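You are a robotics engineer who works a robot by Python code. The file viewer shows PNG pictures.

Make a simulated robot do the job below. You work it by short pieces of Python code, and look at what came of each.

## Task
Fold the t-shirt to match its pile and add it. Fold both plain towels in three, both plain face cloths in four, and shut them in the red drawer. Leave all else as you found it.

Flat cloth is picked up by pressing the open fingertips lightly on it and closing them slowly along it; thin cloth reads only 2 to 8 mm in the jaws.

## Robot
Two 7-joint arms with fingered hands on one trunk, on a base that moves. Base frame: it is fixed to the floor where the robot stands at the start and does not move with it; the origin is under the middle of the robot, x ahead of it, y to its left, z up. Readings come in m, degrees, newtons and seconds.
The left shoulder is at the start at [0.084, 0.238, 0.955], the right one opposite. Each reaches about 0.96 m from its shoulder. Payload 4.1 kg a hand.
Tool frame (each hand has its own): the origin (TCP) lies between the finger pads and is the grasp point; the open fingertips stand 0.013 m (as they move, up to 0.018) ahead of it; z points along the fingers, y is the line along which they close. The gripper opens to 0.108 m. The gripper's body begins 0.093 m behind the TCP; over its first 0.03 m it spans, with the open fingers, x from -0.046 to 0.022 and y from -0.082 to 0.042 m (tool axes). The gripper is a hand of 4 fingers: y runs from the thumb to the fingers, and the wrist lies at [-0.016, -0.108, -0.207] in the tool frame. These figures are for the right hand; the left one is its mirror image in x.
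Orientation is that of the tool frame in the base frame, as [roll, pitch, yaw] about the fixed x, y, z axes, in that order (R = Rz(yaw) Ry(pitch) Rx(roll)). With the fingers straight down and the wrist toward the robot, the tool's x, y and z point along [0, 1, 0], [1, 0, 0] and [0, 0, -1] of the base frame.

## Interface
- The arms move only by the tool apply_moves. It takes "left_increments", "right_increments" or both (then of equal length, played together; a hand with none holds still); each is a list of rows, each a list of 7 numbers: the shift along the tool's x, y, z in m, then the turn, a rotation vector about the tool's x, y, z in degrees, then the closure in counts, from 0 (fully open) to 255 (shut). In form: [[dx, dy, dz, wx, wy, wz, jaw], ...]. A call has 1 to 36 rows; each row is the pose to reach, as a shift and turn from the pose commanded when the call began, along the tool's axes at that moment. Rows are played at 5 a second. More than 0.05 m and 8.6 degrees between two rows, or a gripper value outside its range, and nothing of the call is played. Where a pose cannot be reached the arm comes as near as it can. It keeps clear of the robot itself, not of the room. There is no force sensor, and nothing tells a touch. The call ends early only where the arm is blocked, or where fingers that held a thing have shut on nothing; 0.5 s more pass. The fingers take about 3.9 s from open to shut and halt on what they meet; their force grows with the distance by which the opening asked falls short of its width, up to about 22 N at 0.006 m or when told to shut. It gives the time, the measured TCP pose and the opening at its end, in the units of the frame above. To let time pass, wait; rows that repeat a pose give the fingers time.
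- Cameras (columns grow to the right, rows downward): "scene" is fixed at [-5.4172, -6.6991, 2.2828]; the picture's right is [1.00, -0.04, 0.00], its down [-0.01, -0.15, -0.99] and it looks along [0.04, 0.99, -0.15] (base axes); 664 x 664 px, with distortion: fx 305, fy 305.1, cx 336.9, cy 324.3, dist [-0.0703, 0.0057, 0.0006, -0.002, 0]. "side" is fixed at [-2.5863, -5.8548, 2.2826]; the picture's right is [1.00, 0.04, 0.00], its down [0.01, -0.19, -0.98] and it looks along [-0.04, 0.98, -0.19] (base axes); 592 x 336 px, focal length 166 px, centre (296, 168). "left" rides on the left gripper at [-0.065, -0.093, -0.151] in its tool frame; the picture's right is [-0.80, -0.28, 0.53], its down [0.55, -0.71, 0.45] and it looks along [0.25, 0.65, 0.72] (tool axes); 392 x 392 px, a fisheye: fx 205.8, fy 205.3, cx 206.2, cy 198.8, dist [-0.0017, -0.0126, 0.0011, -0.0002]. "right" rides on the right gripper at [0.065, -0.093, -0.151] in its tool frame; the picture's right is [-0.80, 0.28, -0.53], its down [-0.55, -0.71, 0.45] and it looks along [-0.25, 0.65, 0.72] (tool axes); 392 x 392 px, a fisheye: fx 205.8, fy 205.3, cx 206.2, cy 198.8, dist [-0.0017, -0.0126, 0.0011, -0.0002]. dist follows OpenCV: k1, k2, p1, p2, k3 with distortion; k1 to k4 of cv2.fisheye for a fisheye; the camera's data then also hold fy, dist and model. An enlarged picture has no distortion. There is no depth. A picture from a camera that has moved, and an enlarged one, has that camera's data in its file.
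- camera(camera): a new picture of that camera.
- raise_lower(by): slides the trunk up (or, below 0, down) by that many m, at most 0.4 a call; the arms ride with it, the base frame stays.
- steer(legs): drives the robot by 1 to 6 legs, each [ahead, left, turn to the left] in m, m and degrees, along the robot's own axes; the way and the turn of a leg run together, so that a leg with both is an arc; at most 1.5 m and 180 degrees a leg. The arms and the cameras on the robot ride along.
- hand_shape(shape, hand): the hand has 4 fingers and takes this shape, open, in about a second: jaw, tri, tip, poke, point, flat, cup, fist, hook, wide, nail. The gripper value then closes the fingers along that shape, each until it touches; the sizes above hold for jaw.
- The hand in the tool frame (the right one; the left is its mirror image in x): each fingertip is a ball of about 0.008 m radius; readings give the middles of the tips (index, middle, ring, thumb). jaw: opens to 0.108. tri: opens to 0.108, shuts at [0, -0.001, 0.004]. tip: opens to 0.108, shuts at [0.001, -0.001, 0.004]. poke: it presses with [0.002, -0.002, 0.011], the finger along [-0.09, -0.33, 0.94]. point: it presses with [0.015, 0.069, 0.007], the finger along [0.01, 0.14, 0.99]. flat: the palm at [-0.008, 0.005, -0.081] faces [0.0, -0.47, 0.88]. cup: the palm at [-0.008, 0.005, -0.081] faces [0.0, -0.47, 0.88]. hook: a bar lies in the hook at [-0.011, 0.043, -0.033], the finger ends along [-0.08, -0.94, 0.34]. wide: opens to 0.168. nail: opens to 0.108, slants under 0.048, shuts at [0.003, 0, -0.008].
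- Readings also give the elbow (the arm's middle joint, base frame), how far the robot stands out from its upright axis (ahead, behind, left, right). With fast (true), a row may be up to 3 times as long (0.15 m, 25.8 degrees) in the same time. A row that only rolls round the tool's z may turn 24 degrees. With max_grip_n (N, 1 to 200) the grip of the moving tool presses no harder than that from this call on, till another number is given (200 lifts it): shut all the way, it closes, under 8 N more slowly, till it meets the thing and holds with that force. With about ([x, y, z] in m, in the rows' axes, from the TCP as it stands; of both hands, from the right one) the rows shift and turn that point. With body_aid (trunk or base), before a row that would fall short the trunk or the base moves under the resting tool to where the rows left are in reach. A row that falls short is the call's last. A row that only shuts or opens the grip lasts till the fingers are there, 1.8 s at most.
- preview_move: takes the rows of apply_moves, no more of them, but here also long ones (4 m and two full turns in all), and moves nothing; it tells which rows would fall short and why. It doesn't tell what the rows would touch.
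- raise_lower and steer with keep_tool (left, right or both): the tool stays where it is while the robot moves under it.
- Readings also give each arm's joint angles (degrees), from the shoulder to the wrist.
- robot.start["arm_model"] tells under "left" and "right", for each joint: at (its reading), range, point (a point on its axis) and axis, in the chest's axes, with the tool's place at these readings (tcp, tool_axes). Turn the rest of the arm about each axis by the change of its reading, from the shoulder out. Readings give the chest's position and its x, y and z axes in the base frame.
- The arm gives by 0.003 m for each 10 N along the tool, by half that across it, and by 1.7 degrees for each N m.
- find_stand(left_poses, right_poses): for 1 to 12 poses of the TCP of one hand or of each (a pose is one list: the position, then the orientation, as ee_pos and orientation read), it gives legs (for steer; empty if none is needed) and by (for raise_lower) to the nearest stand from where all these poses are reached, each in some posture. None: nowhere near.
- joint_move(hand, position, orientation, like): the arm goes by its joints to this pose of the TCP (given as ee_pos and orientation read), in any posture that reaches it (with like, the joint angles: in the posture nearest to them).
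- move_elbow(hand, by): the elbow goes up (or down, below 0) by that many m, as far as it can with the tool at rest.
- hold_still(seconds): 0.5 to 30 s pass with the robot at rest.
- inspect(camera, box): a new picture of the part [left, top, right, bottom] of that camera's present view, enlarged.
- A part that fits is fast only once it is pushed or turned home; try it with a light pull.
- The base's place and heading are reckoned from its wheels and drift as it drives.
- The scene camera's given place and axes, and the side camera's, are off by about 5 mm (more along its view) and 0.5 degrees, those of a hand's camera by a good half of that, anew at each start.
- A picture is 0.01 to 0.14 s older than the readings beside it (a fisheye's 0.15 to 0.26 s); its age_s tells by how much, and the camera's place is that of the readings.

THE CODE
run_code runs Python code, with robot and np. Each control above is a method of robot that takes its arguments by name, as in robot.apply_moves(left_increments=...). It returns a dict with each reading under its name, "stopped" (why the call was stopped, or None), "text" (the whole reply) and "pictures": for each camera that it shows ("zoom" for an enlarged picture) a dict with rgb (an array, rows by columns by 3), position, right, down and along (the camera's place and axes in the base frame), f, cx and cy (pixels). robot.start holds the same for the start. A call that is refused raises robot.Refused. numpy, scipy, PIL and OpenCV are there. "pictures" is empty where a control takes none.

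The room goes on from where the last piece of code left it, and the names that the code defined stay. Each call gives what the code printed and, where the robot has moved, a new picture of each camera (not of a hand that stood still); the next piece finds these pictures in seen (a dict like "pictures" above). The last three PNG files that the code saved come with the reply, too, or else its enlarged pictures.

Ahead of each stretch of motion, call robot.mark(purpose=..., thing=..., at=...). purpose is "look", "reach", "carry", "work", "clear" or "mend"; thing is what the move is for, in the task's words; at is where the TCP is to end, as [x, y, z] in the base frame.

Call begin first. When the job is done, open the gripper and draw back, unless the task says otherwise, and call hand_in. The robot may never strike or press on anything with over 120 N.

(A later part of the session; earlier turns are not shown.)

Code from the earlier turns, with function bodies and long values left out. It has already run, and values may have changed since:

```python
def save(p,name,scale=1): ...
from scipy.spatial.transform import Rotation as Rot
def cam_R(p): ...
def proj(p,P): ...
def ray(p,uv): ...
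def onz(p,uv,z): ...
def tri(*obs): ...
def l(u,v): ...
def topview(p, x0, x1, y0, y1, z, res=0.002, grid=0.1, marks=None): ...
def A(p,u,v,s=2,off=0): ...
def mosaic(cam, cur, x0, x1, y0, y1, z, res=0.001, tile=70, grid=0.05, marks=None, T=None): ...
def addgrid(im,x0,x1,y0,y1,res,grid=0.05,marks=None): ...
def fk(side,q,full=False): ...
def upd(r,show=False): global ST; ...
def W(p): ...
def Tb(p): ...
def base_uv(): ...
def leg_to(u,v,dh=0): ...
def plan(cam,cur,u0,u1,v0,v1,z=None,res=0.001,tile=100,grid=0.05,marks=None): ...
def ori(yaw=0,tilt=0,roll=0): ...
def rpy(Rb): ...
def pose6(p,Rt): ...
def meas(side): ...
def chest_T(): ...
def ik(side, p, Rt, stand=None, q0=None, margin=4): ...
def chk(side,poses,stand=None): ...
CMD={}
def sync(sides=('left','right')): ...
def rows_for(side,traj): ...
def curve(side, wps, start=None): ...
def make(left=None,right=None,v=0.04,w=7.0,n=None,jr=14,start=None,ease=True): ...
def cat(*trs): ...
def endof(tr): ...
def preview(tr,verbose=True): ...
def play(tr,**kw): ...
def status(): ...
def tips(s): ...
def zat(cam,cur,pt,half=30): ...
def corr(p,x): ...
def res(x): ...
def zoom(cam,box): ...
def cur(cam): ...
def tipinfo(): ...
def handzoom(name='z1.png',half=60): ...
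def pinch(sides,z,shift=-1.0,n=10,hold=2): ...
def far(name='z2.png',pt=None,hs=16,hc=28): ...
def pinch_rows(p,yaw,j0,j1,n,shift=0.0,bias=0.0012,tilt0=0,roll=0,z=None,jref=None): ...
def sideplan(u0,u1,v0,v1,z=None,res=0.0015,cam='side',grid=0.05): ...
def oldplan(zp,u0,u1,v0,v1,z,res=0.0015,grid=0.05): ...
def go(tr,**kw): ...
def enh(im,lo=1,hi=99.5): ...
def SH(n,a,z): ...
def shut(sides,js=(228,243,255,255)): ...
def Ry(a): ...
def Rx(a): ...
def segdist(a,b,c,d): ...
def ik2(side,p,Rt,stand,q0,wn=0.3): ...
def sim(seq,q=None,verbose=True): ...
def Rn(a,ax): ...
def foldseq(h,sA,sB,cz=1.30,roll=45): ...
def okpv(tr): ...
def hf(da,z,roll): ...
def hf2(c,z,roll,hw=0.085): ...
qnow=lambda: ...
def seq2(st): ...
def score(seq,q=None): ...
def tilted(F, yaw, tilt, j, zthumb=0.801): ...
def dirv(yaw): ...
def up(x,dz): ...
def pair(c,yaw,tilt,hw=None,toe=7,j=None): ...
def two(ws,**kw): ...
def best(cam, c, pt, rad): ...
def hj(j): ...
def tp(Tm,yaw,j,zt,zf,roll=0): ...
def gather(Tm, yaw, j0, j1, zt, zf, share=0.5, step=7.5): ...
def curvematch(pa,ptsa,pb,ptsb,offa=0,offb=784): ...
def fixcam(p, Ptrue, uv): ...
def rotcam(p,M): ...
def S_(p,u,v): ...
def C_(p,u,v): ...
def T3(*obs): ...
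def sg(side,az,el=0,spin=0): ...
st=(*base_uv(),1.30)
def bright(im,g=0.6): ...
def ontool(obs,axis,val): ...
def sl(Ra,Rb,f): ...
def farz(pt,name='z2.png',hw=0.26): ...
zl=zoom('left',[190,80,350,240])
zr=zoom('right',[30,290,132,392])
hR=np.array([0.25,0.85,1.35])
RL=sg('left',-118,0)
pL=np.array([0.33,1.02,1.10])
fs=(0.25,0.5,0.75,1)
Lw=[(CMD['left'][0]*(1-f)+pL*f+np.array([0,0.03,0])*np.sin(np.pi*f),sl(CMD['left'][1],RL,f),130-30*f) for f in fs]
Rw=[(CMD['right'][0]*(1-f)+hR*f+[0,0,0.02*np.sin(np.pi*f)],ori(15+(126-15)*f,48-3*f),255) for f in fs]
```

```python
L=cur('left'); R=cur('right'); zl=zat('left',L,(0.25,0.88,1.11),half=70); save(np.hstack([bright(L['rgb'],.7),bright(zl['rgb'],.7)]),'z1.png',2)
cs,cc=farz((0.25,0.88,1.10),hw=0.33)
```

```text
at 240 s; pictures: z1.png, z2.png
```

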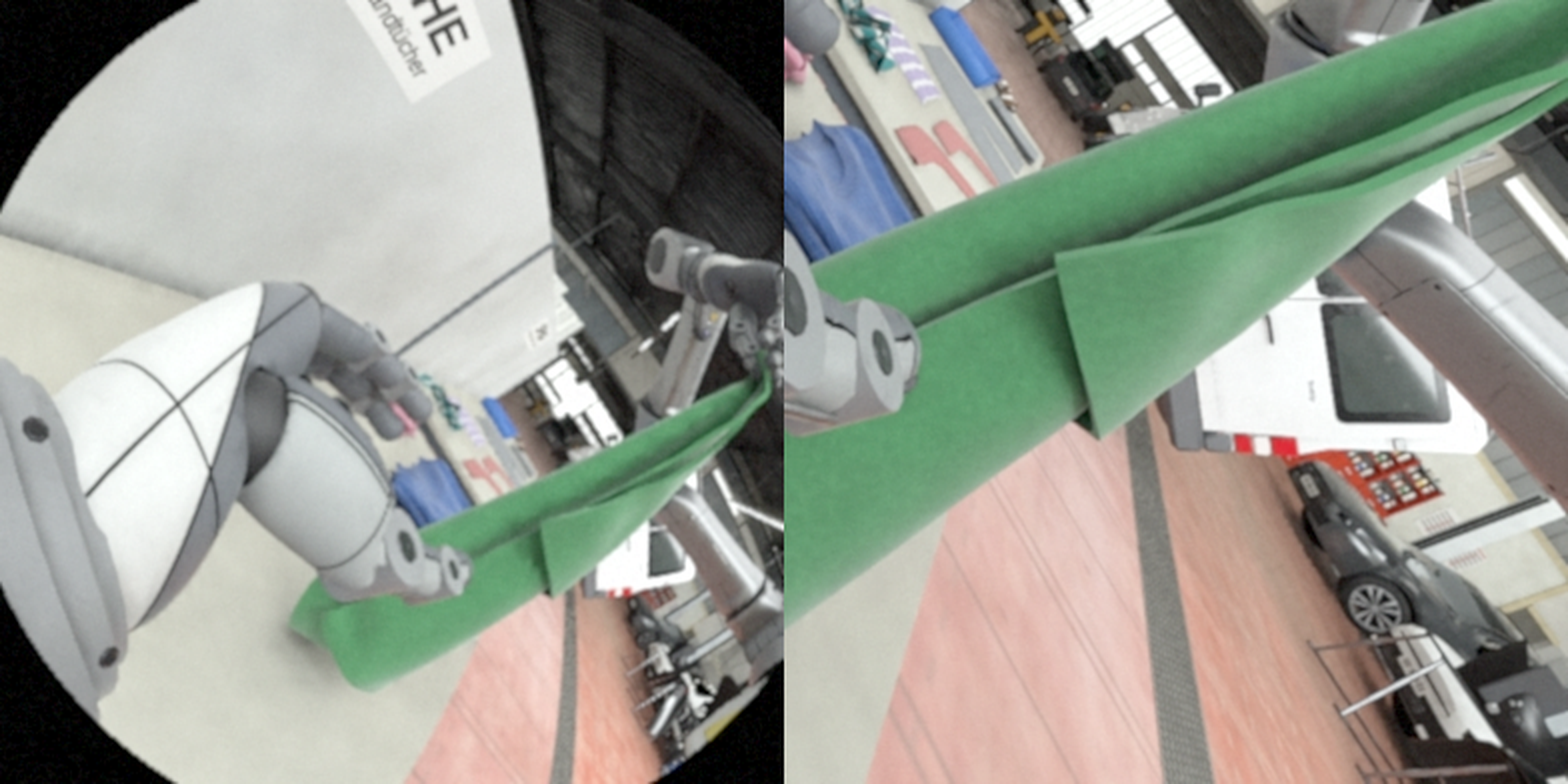

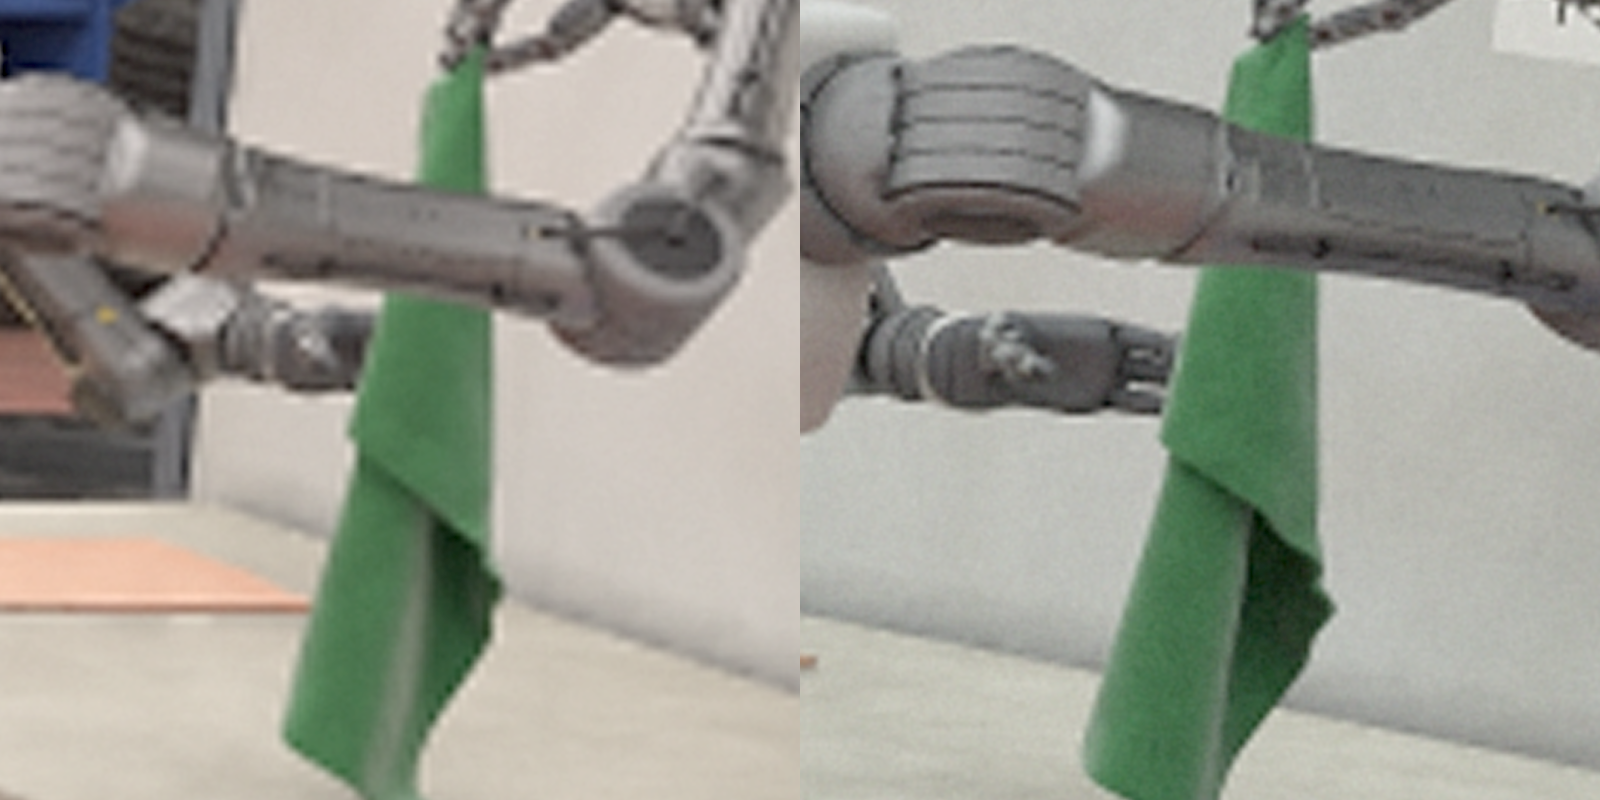

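```python
L=cur('left'); zl=zat('left',L,(0.25,0.88,1.11),half=70); zl1=zl
print(Tb(zl['position']))
print('kink',T3(A(zl,1090,432,off=784),(cc,(1162,440))),T3(A(zl,1090,432,off=784),(cs,(350,433))))
for d in np.arange(0.26,0.40,0.02):
    o,dd=ray(*A(zl,1056,253,off=784)); X=o+dd*d; print(round(d,2),Tb(X).round(3),np.linalg.norm(Tb(X)-meas('right')[0]).round(3),proj(cc,X).round(),proj(cs,X).round())
zl2=zoom('left',[255,235,315,295]); R=cur('right'); zr=zoom('right',[40,290,142,392])
save(np.hstack([bright(zl2['rgb'],.7),bright(zr['rgb'],.6)]),'z1.png',2)
```

```text
[0.3194 1.1964 1.1621]
kink (array([0.19 , 0.847, 1.079]), [0.0009, 0.0009]) (array([0.193, 0.851, 1.081]), [0.0026, 0.0026])
0.26 [0.274 0.944 1.122] 0.247 [[1151.  352.]] [[382. 354.]]
0.28 [0.27  0.924 1.119] 0.243 [[1172.  361.]] [[393. 363.]]
0.3 [0.267 0.905 1.116] 0.241 [[1192.  370.]] [[404. 372.]]
0.32 [0.263 0.885 1.113] 0.24 [[1213.  379.]] [[415. 381.]]
0.34 [0.26  0.866 1.11 ] 0.241 [[1234.  388.]] [[426. 390.]]
0.36 [0.256 0.846 1.107] 0.243 [[1254.  397.]] [[437. 399.]]
0.38 [0.253 0.827 1.104] 0.247 [[1275.  407.]] [[448. 408.]]
0.4 [0.249 0.807 1.101] 0.253 [[1296.  416.]] [[460. 417.]]
at 240 s; pictures: z1.png
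```

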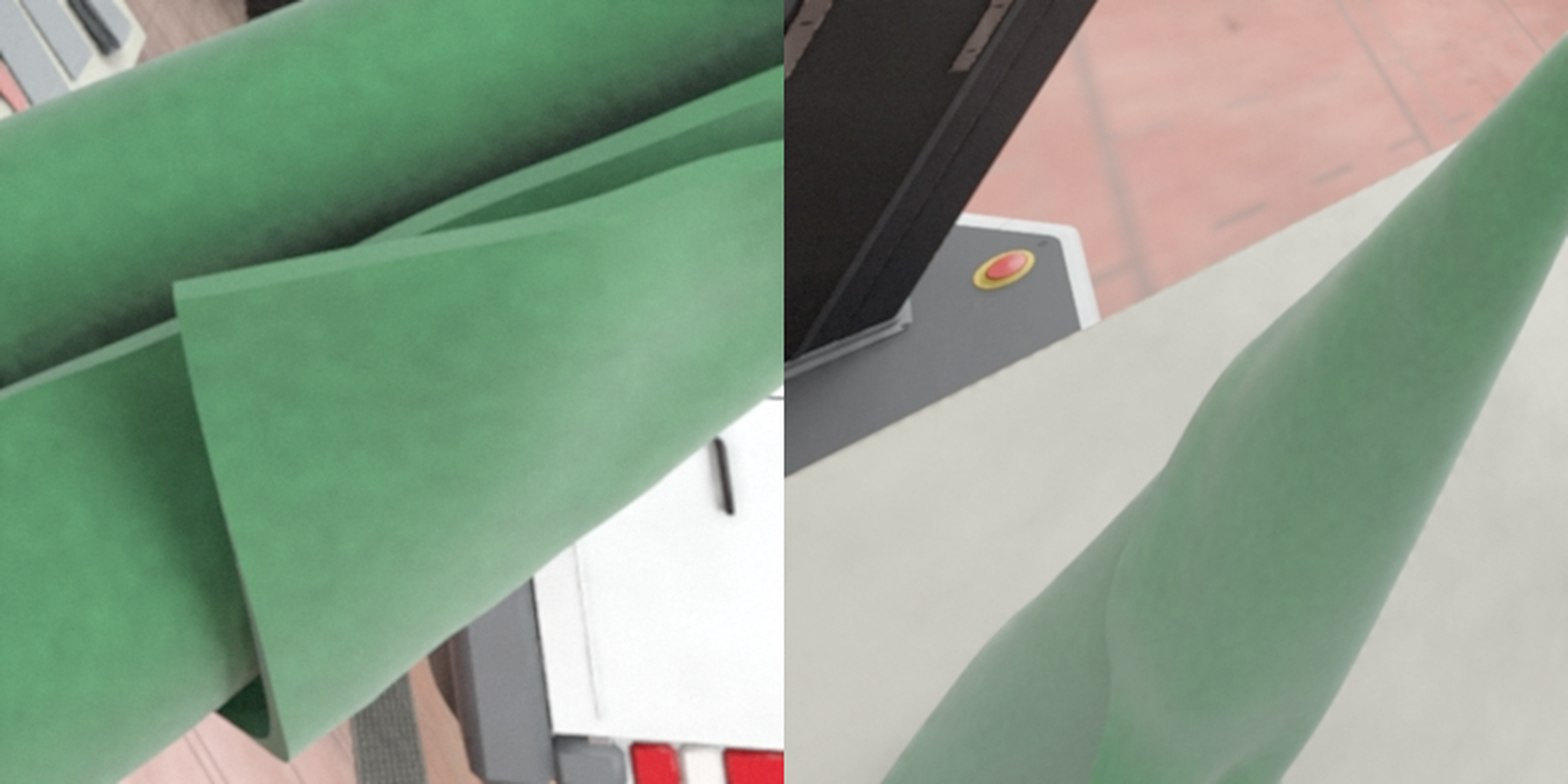

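```python
B=np.array([0.265,0.897,1.114]); RL=sg('left',-146,-5)
pre=B+[0,0,0.01]-RL[:,2]*0.055
sim([(st,(pre,RL),CMD['right']),(st,(pre+RL[:,2]*0.08,RL),CMD['right'])],q=qnow())
robot.mark(purpose='reach',thing='green towel',at=[float(x) for x in W(B+RL[:,2]*0.025)])
r=go(make(left=[(pre,RL,150)],v=0.03,w=6))
L=cur('left'); zl=zat('left',L,B,half=50); save(np.hstack([bright(L['rgb'],.7),bright(zl['rgb'],.7)]),'z1.png',2)
```

```text
L e0.000 [  81   43 -119   63   28   83  135] elb[0.14 1.23 1.29] R e0.000 [ 71  30 -18  81 139 -90 -45] elb[0.16 0.51 1.24] d=0.32
 L e0.000 [  81   48 -115   84   25   67  131] elb[0.12 1.26 1.3 ] R e0.000 [ 70  28 -15  81 137 -92 -43] elb[0.16 0.52 1.24] d=0.29
left t=242 [0.3105 0.9271 1.1294] err [ 0.0001 -0.0006  0.0006] 0.2deg gap 0.0455 q [  82.   44. -120.   64.   29.   82.  134.] elb [0.13 1.23 1.3 ]
right t=242 [0.2508 0.8495 1.35  ] err [ 0.0008 -0.0005  0.    ] 0.3deg gap 0.0 q [ 72.  32. -21.  81. 142. -88. -46.] elb [0.15 0.5  1.25]
at 242 s; pictures: scene, left, side, z1.png
```

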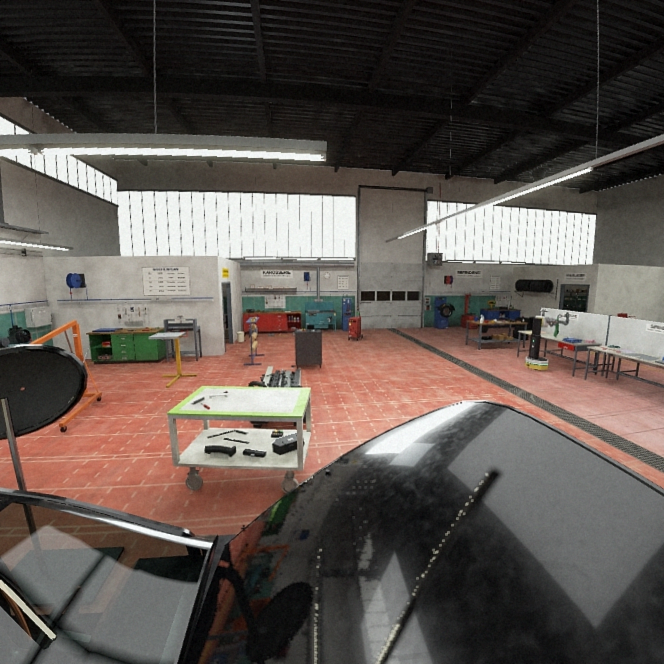

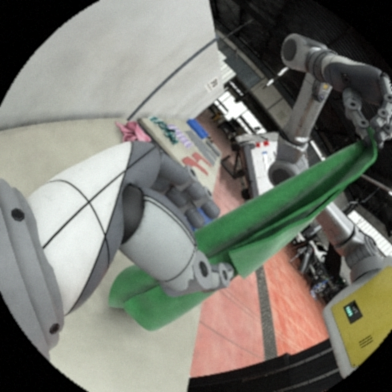

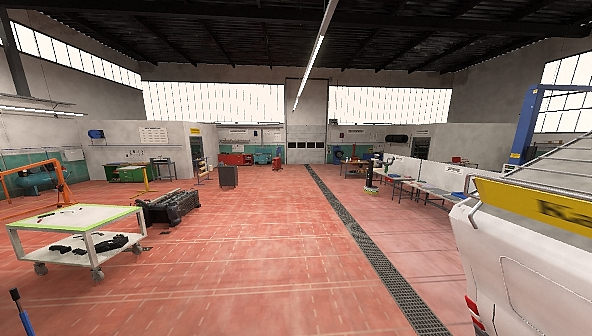

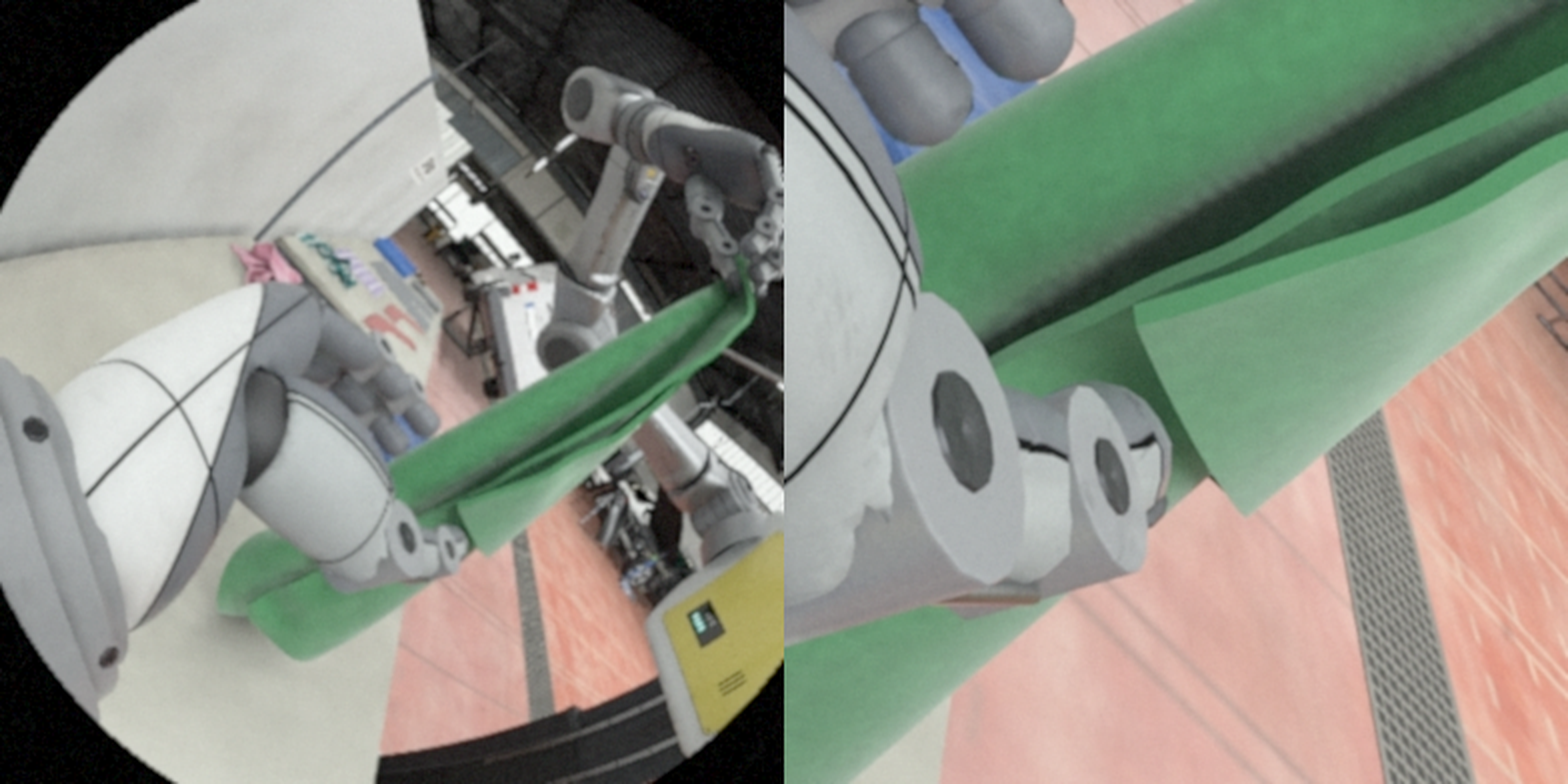

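```python
p,Rt=meas('left'); tool=lambda X:(Rt.T@(X-p)).round(3)
B,e=T3(A(zl1,1056,256,off=784),A(zl,1137,313,off=784)); print('B',B,e,tool(B))
k_,e=T3(A(zl1,1098,437,off=784),A(zl,1252,514,off=784)); print('kink',k_,e,tool(k_))
def cm(pa,ptsa,pb,ptsb,offa=784,offb=784):
    pb_=np.array(ptsb,float); d=np.r_[0,np.cumsum(np.linalg.norm(np.diff(pb_,axis=0),axis=1))]; s=np.linspace(0,d[-1],200)
    Bq=np.c_[np.interp(s,d,pb_[:,0]),np.interp(s,d,pb_[:,1])]
    for a in ptsa:
        rs=[tri(A(pa,*a,off=offa),A(pb,*b,off=offb)) for b in Bq]; k=int(np.argmin([r[1][0] for r in rs])); X=Tb(rs[k][0])
        print(a,Bq[k].round(),X.round(3),rs[k][1],tool(X))
print('inner edge'); cm(zl1,[(925,325),(990,297),(1050,271),(1150,228),(1250,187)],zl,[(995,362),(1135,292),(1230,250),(1330,187),(1450,130),(1565,75)])
print('outer edge'); cm(zl1,[(1110,245),(1200,225),(1280,200)],zl,[(1137,313),(1290,257),(1420,208),(1565,140)])
```

```text
B [0.262 0.881 1.111] [0.0013, 0.0013] [0.013 0.011 0.067]
kink [0.186 0.845 1.08 ] [0.0001, 0.0001] [ 0.036 -0.002  0.153]
inner edge
(925, 325) [995. 362.] [0.247 0.829 1.043] [0.01, 0.01] [0.077 0.046 0.114]
(990, 297) [1027.  346.] [0.254 0.853 1.074] [0.0001, 0.0001] [0.048 0.03  0.092]
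(1050, 271) [1139.  290.] [0.253 0.856 1.102] [0.0001, 0.0001] [0.02  0.026 0.089]
(1150, 228) [1330.  187.] [0.25  0.857 1.146] [0.0, 0.0] [-0.024  0.024  0.088]
(1250, 187) [1527.   93.] [0.247 0.862 1.185] [0.0, 0.0] [-0.063  0.018  0.084]
outer edge
(1110, 245) [1257.  269.] [0.255 0.877 1.131] [0.0001, 0.0001] [-0.008  0.011  0.074]
(1200, 225) [1435.  201.] [0.246 0.874 1.162] [0.0, 0.0] [-0.04   0.008  0.08 ]
(1280, 200) [1565.  140.] [0.242 0.874 1.188] [0.0022, 0.0022] [-0.065  0.005  0.081]
at 242 s; pictures: none, as the robot has not moved
```

```python
p0,Rt0=CMD['left']; TP=lambda x,y,z:p0+Rt0@np.array([x,y,z])
robot.mark(purpose='reach',thing='green towel',at=[float(x) for x in W(TP(-0.003,-0.012,0.087))])
r=go(make(left=[(TP(-0.003,0.002,0.058),Rt0,170),(TP(-0.003,-0.007,0.073),Rt0,170),(TP(-0.003,-0.016,0.087),Rt0,175)],v=0.015))
L=cur('left'); zl=zat('left',L,meas('left')[0],half=50); save(np.hstack([bright(L['rgb'],.7),bright(zl['rgb'],.7)]),'z1.png',2)
```

```text
left t=244 [0.2293 0.8921 1.1247] err [-0.0001 -0.0002  0.0005] 0.3deg gap 0.0335 q [  84.   51. -119.   89.   28.   66.  127.] elb [0.12 1.27 1.32]
right t=244 [0.251  0.8494 1.3499] err [ 0.001  -0.0006 -0.0001] 0.3deg gap 0.0 q [ 72.  32. -21.  81. 142. -88. -46.] elb [0.15 0.5  1.26]
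at 244 s; pictures: scene, left, side, z1.png
```

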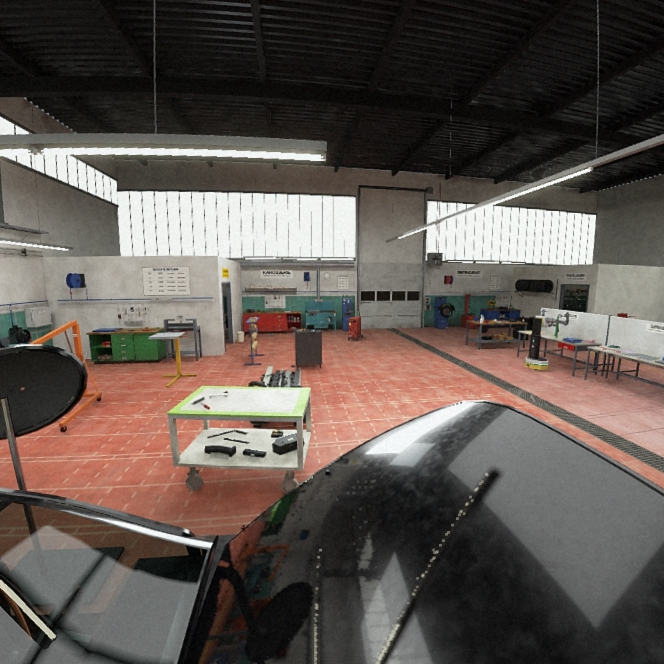

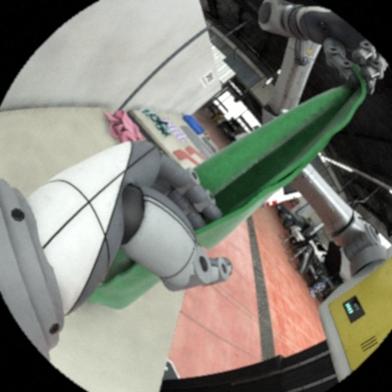

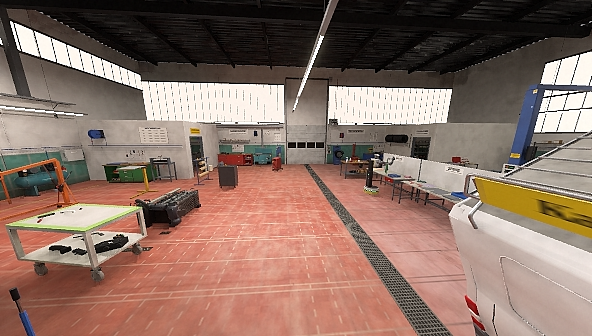

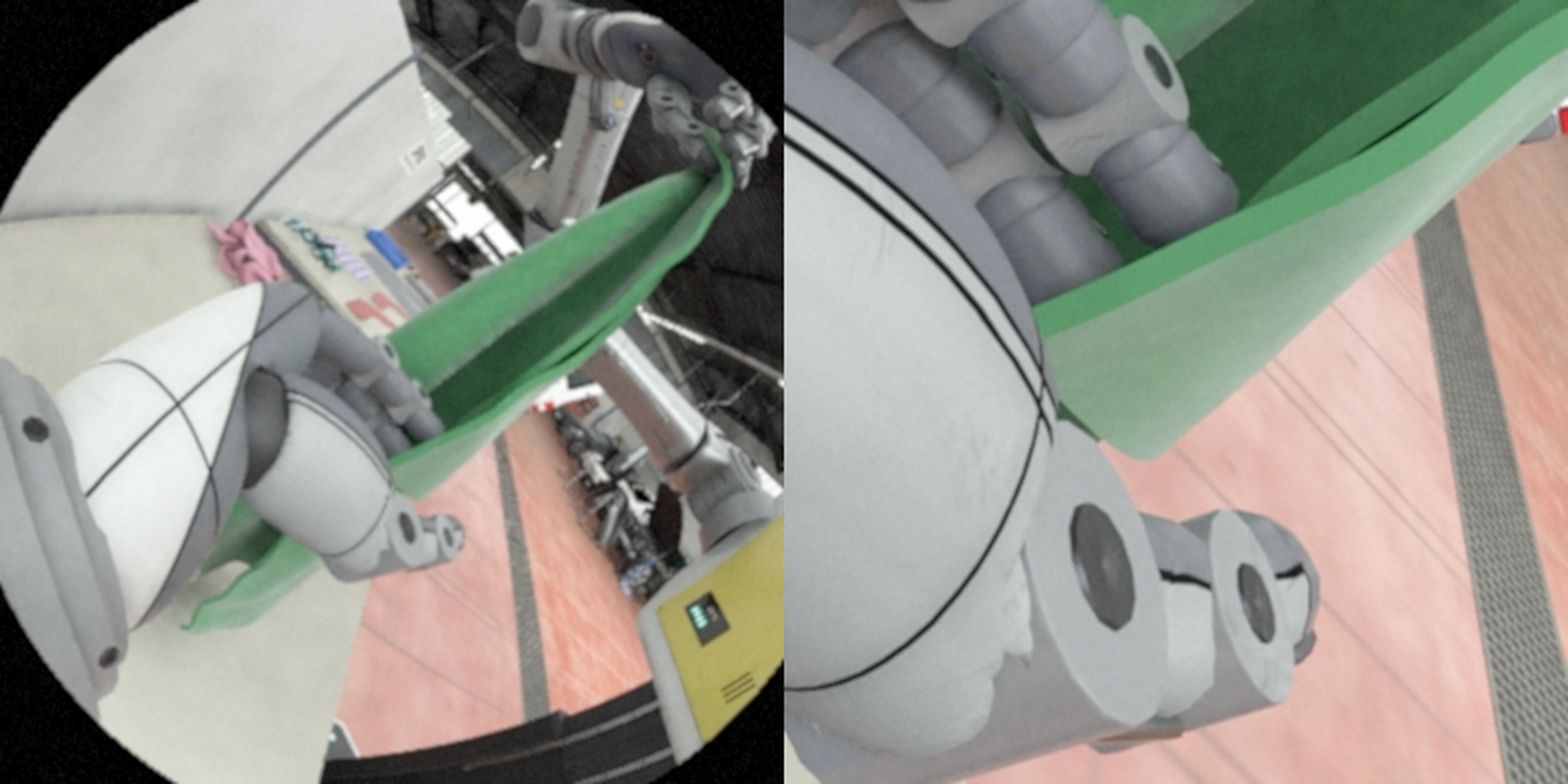

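```python
p,Rt=meas('left')
for y in (0.014,0.01,0.005): print(y,[ontool(A(zl,*px,off=784),1,y) for px in [(1050,318),(1180,258),(1300,195)]])
for y in (0.035,0.025,0.015): print('inner',y,[ontool(A(zl,*px,off=784),1,y) for px in [(1255,195),(1330,135)]])
z2=zoom('left',[195,185,250,240]); R=cur('right'); z3=zat('right',R,p,half=40)
save(np.hstack([bright(z2['rgb'],.5),bright(z3['rgb'],.6)]),'z1.png',2)
```

```text
0.014 [array([ 0.012,  0.014, -0.005]), array([-0.006,  0.014, -0.   ]), array([-0.024,  0.014,  0.003])]
0.01 [array([ 0.009,  0.01 , -0.01 ]), array([-0.009,  0.01 , -0.006]), array([-0.025,  0.01 , -0.003])]
0.005 [array([ 0.005,  0.005, -0.017]), array([-0.011,  0.005, -0.013]), array([-0.027,  0.005, -0.01 ])]
inner 0.035 [array([-0.012,  0.035,  0.027]), array([-0.027,  0.035,  0.025])]
inner 0.025 [array([-0.016,  0.025,  0.013]), array([-0.029,  0.025,  0.011])]
inner 0.015 [array([-0.02 ,  0.015, -0.001]), array([-0.032,  0.015, -0.003])]
at 248 s; pictures: z1.png
```

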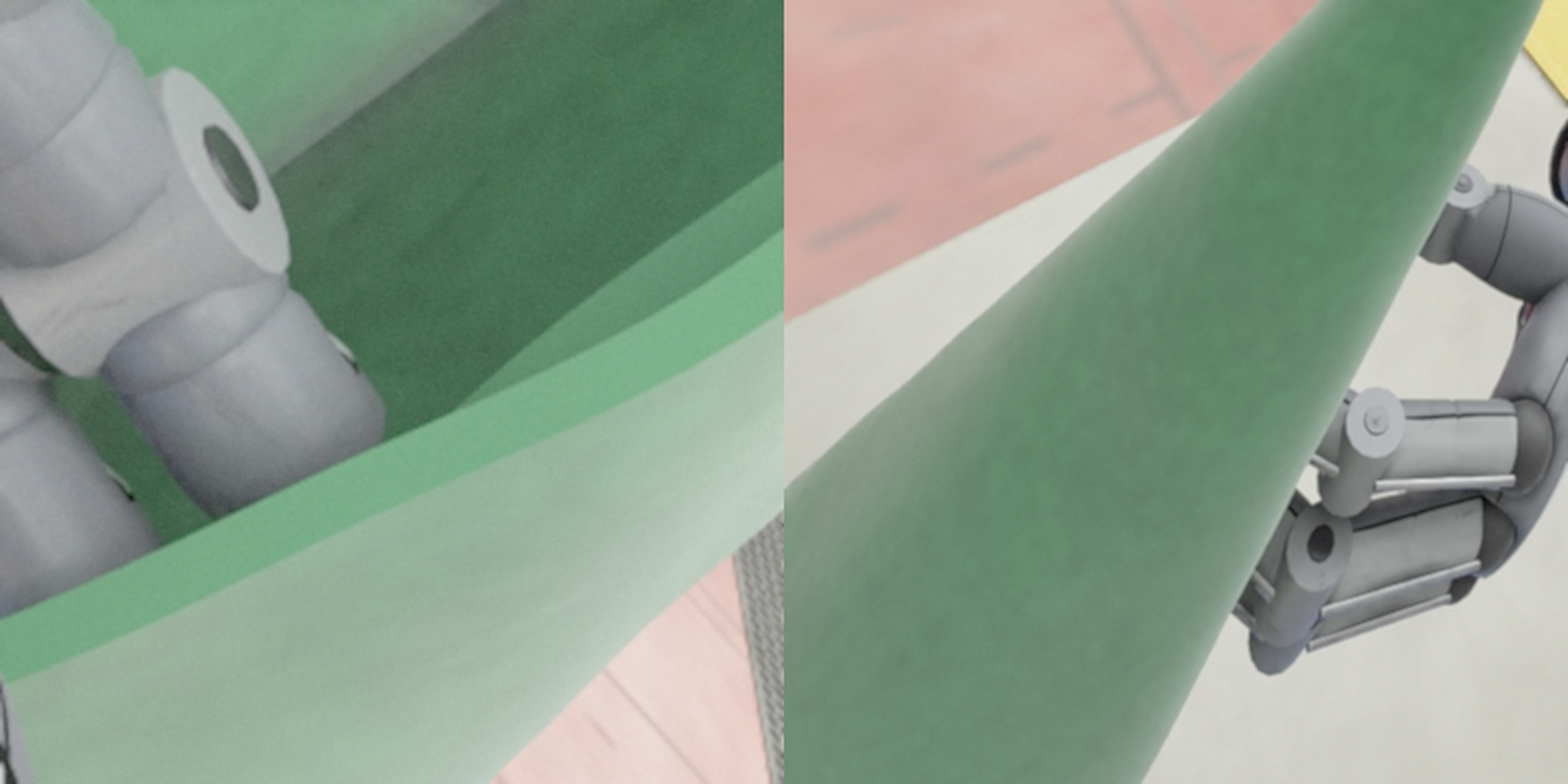

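```python
r=go(make(left=[(TP(-0.003,-0.007,0.089),Rt0,175)],v=0.005))
L=cur('left'); zl=zat('left',L,meas('left')[0],half=40); z2=zoom('left',[195,185,250,240]); save(np.hstack([bright(zl['rgb'],.6),bright(z2['rgb'],.5)]),'z1.png',2)
```

```text
left t=250 [0.2328 0.8836 1.124 ] err [-0.     -0.0001 -0.    ] 0.2deg gap 0.0335 q [  83.   50. -118.   88.   28.   66.  128.] elb [0.12 1.27 1.32]
right t=250 [0.251  0.8494 1.3499] err [ 0.001  -0.0006 -0.0001] 0.3deg gap 0.0 q [ 72.  32. -21.  81. 142. -88. -46.] elb [0.15 0.5  1.26]
at 250 s; pictures: scene, left, side, z1.png
```

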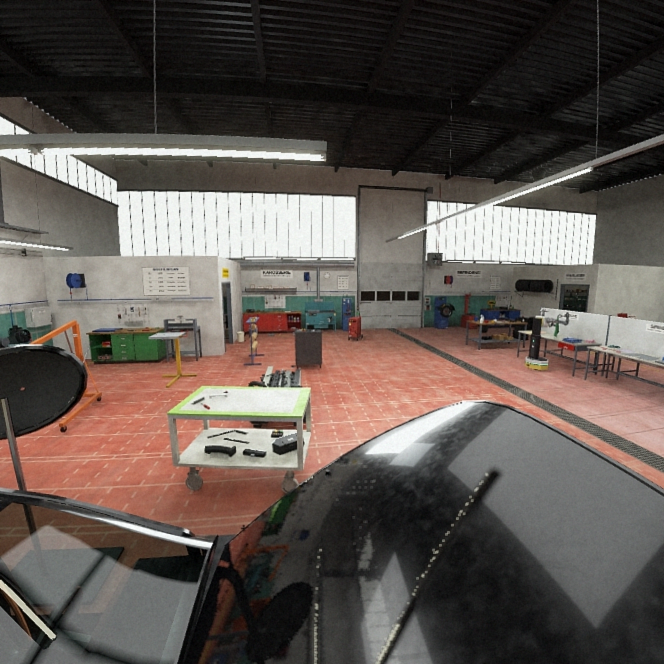

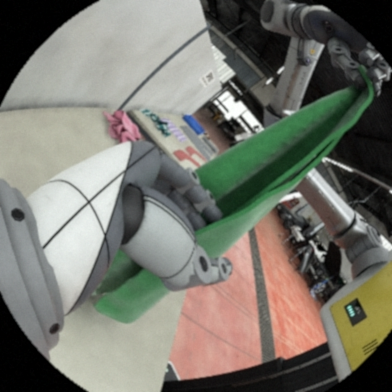

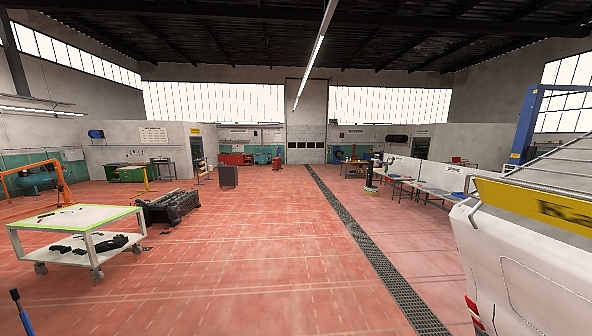

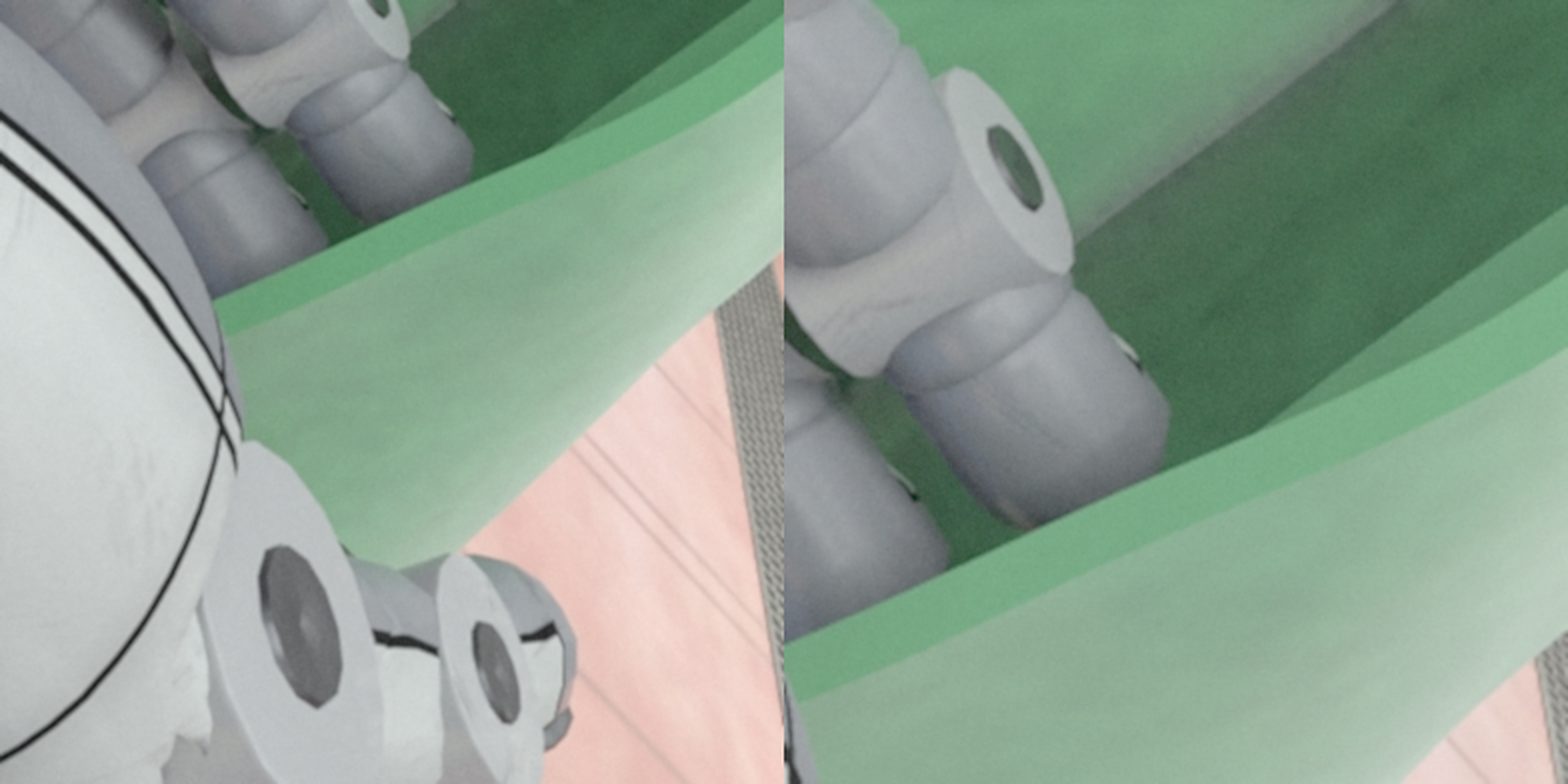

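```python
p,Rt=meas('left')
cs,cc=farz((0.22,0.87,1.11),hw=0.15)
for c in (cs,cc): print(proj(c,W(k_)).round(),proj(c,W(tips('left'))).round().tolist())
R=cur('right'); z3=zat('right',R,p+[0.02,0,0],half=30); save(np.hstack([bright(z3['rgb'],.6),bright(zoom('left',[170,130,290,250])['rgb'],.5)]),'z1.png',2)
print(proj(z3,W(tips('left')))*2)
```

```text
[[337. 505.]] [[492.0, 337.0], [487.0, 392.0], [491.0, 442.0], [333.0, 349.0]]
[[1162.  514.]] [[1303.0, 329.0], [1296.0, 389.0], [1297.0, 445.0], [1098.0, 347.0]]
[[383.3858 302.7358]
 [342.3502 366.1736]
 [320.7298 437.2766]
 [445.2347 122.8791]]
at 251 s; pictures: z2.png, z1.png
```

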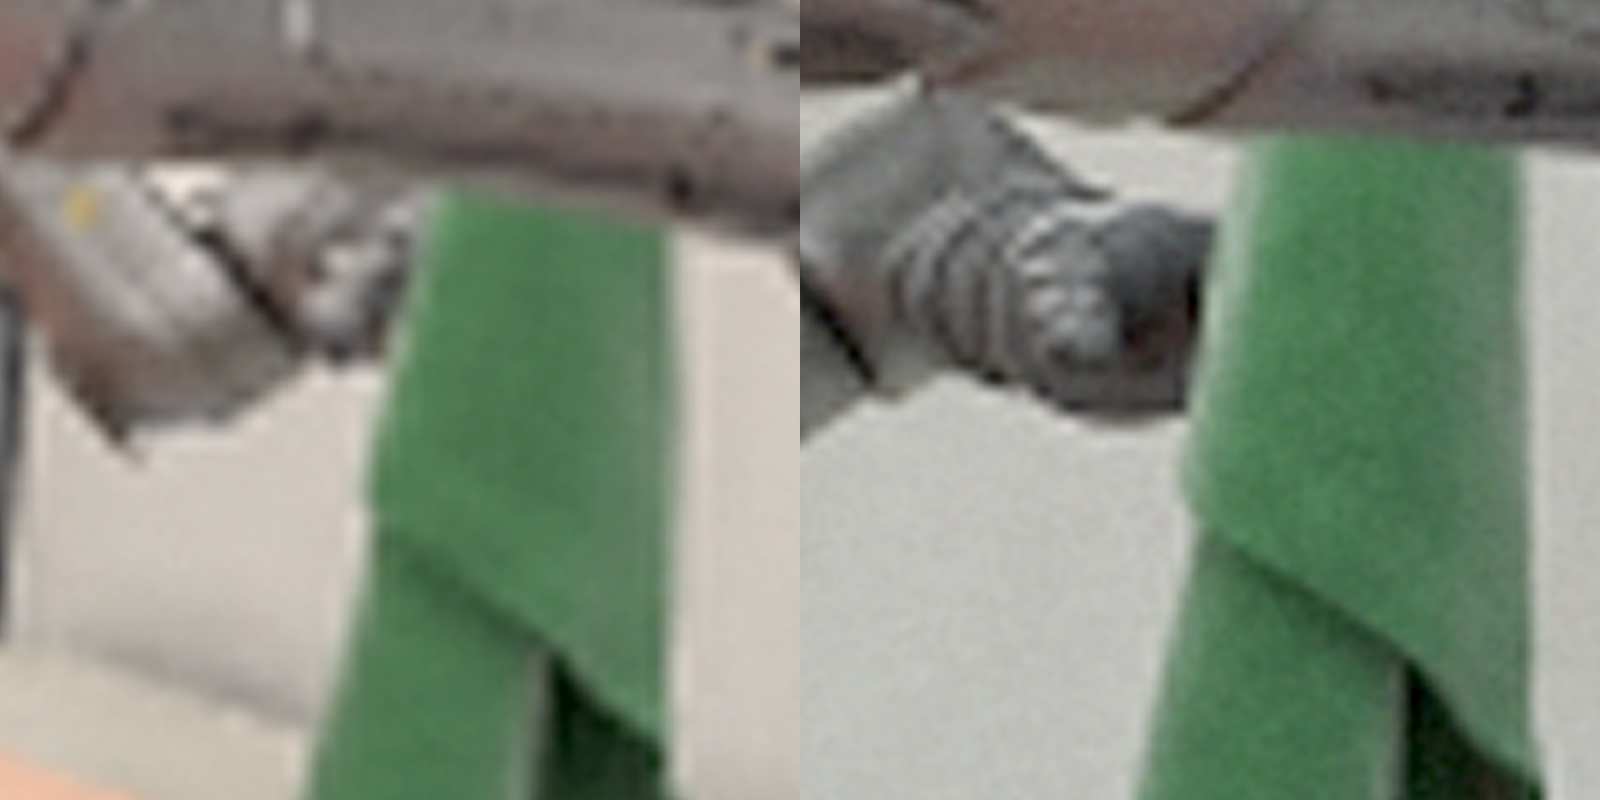

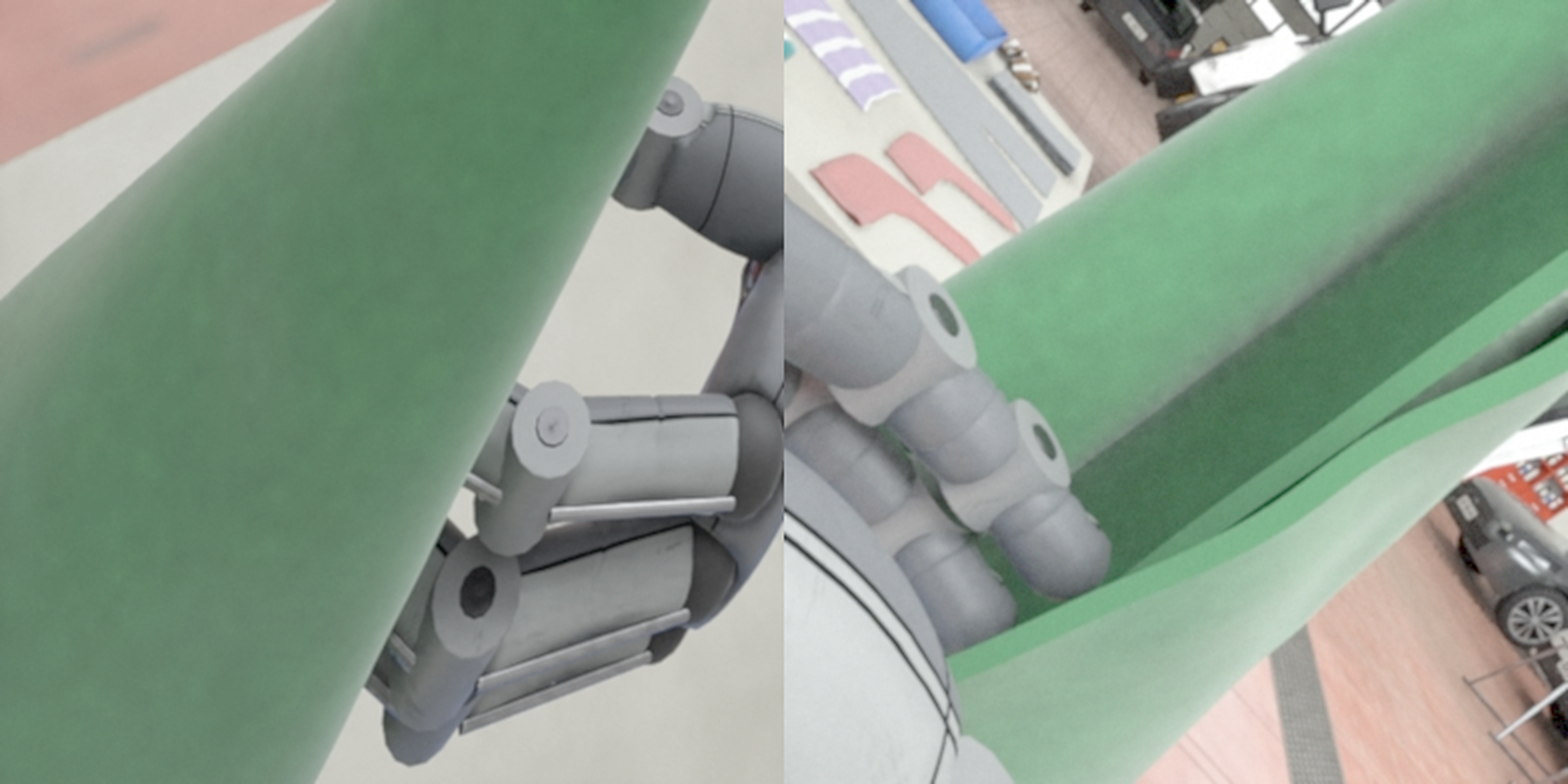

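```python
L=cur('left'); zl=zat('left',L,meas('left')[0],half=40); cs,cc=farz((0.22,0.87,1.11),hw=0.15)
z2=zoom('left',[215,60,392,237])
save(np.hstack([bright(zl['rgb'],.6),bright(z2['rgb'],.5)]),'z1.png',2)
for c,px in ((cs,(367,505)),(cc,(1187,512))):
    X,e=T3(A(zl,390,570),(c,px)); print(X,e,(Rt.T@(X-p)).round(3),'was',(Rt.T@(k_-p)).round(3))
```

```text
[0.189 0.835 1.082] [0.0005, 0.0005] [0.037 0.016 0.067] was [0.039 0.006 0.064]
[0.189 0.839 1.082] [0.0014, 0.0014] [0.037 0.012 0.065] was [0.039 0.006 0.064]
at 251 s; pictures: z2.png, z1.png
```

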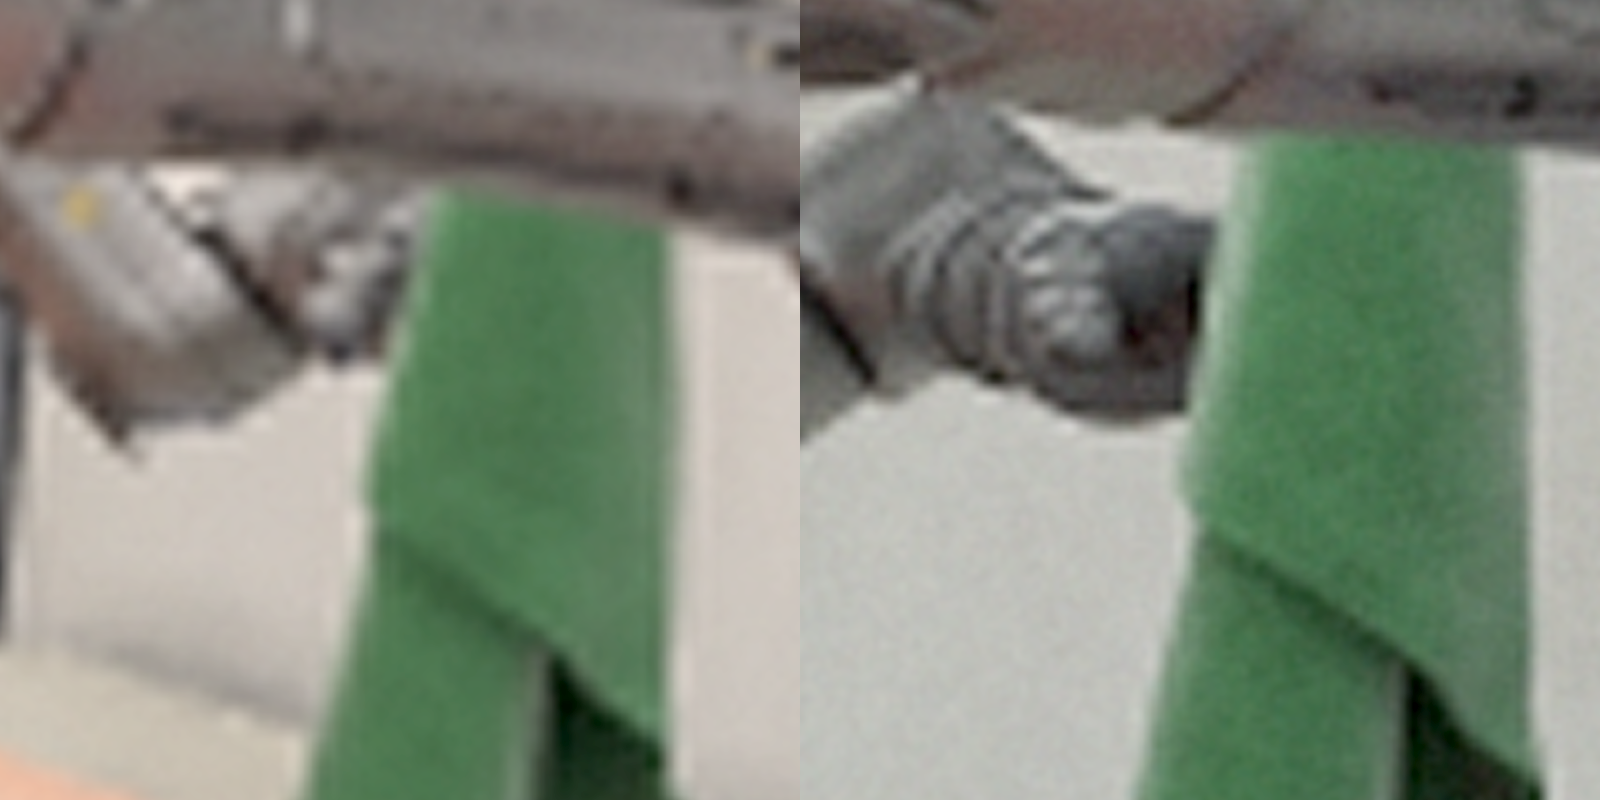

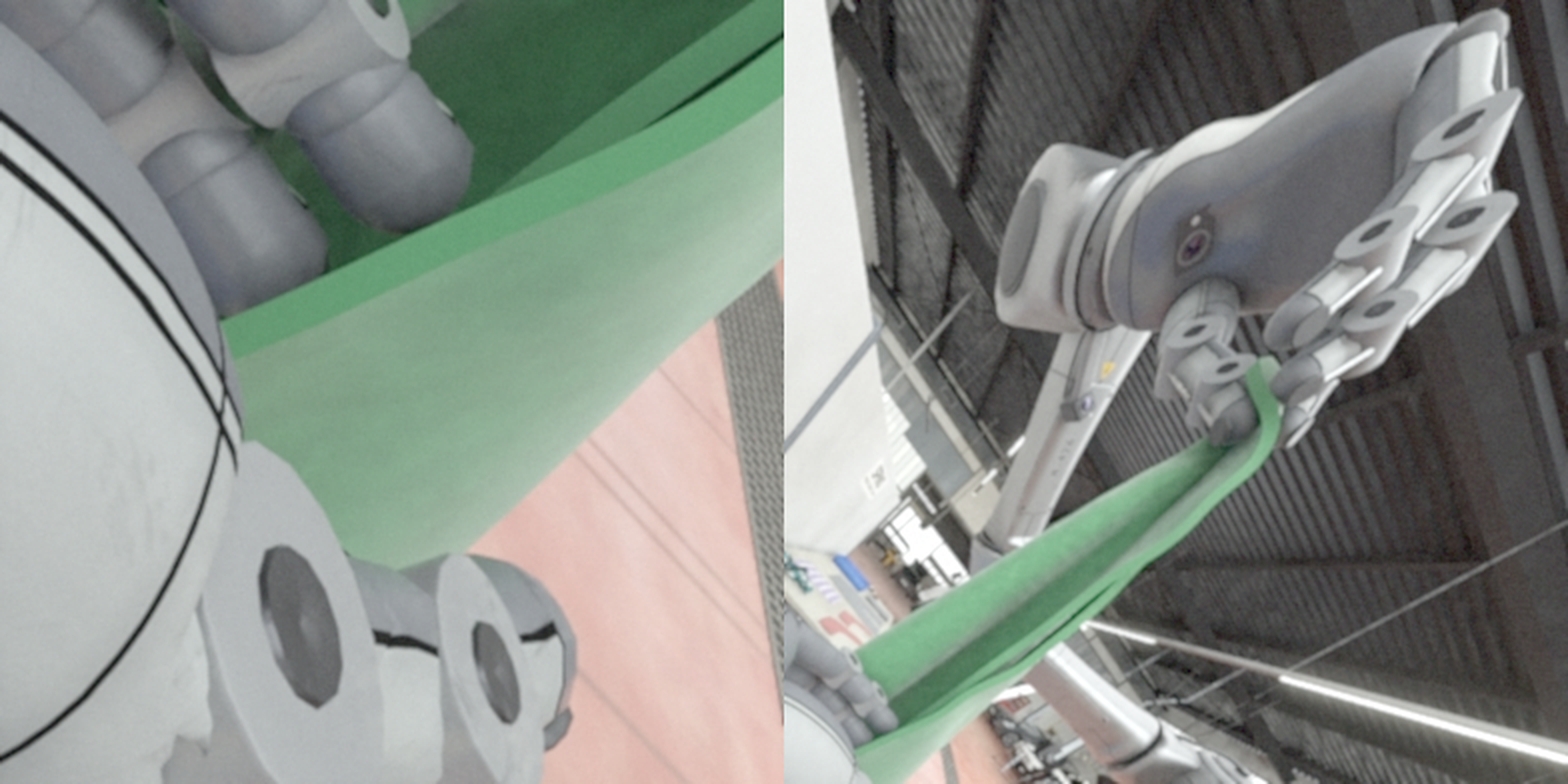

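```python
r=go(make(left=[(TP(-0.003,-0.010,0.079),Rt0,175)],v=0.006))
L=cur('left'); zl=zat('left',L,meas('left')[0],half=40); z2=zoom('left',[170,130,290,250]); save(np.hstack([bright(zl['rgb'],.6),bright(z2['rgb'],.5)]),'z1.png',2)
```

```text
left t=252 [0.2394 0.8922 1.1253] err [0.     0.0004 0.0004] 0.2deg gap 0.0335 q [  83.   50. -118.   86.   28.   68.  128.] elb [0.12 1.27 1.32]
right t=252 [0.2509 0.8494 1.35  ] err [ 0.0009 -0.0006  0.    ] 0.3deg gap 0.0 q [ 72.  32. -21.  81. 142. -88. -46.] elb [0.15 0.5  1.26]
at 252 s; pictures: scene, left, side, z1.png
```

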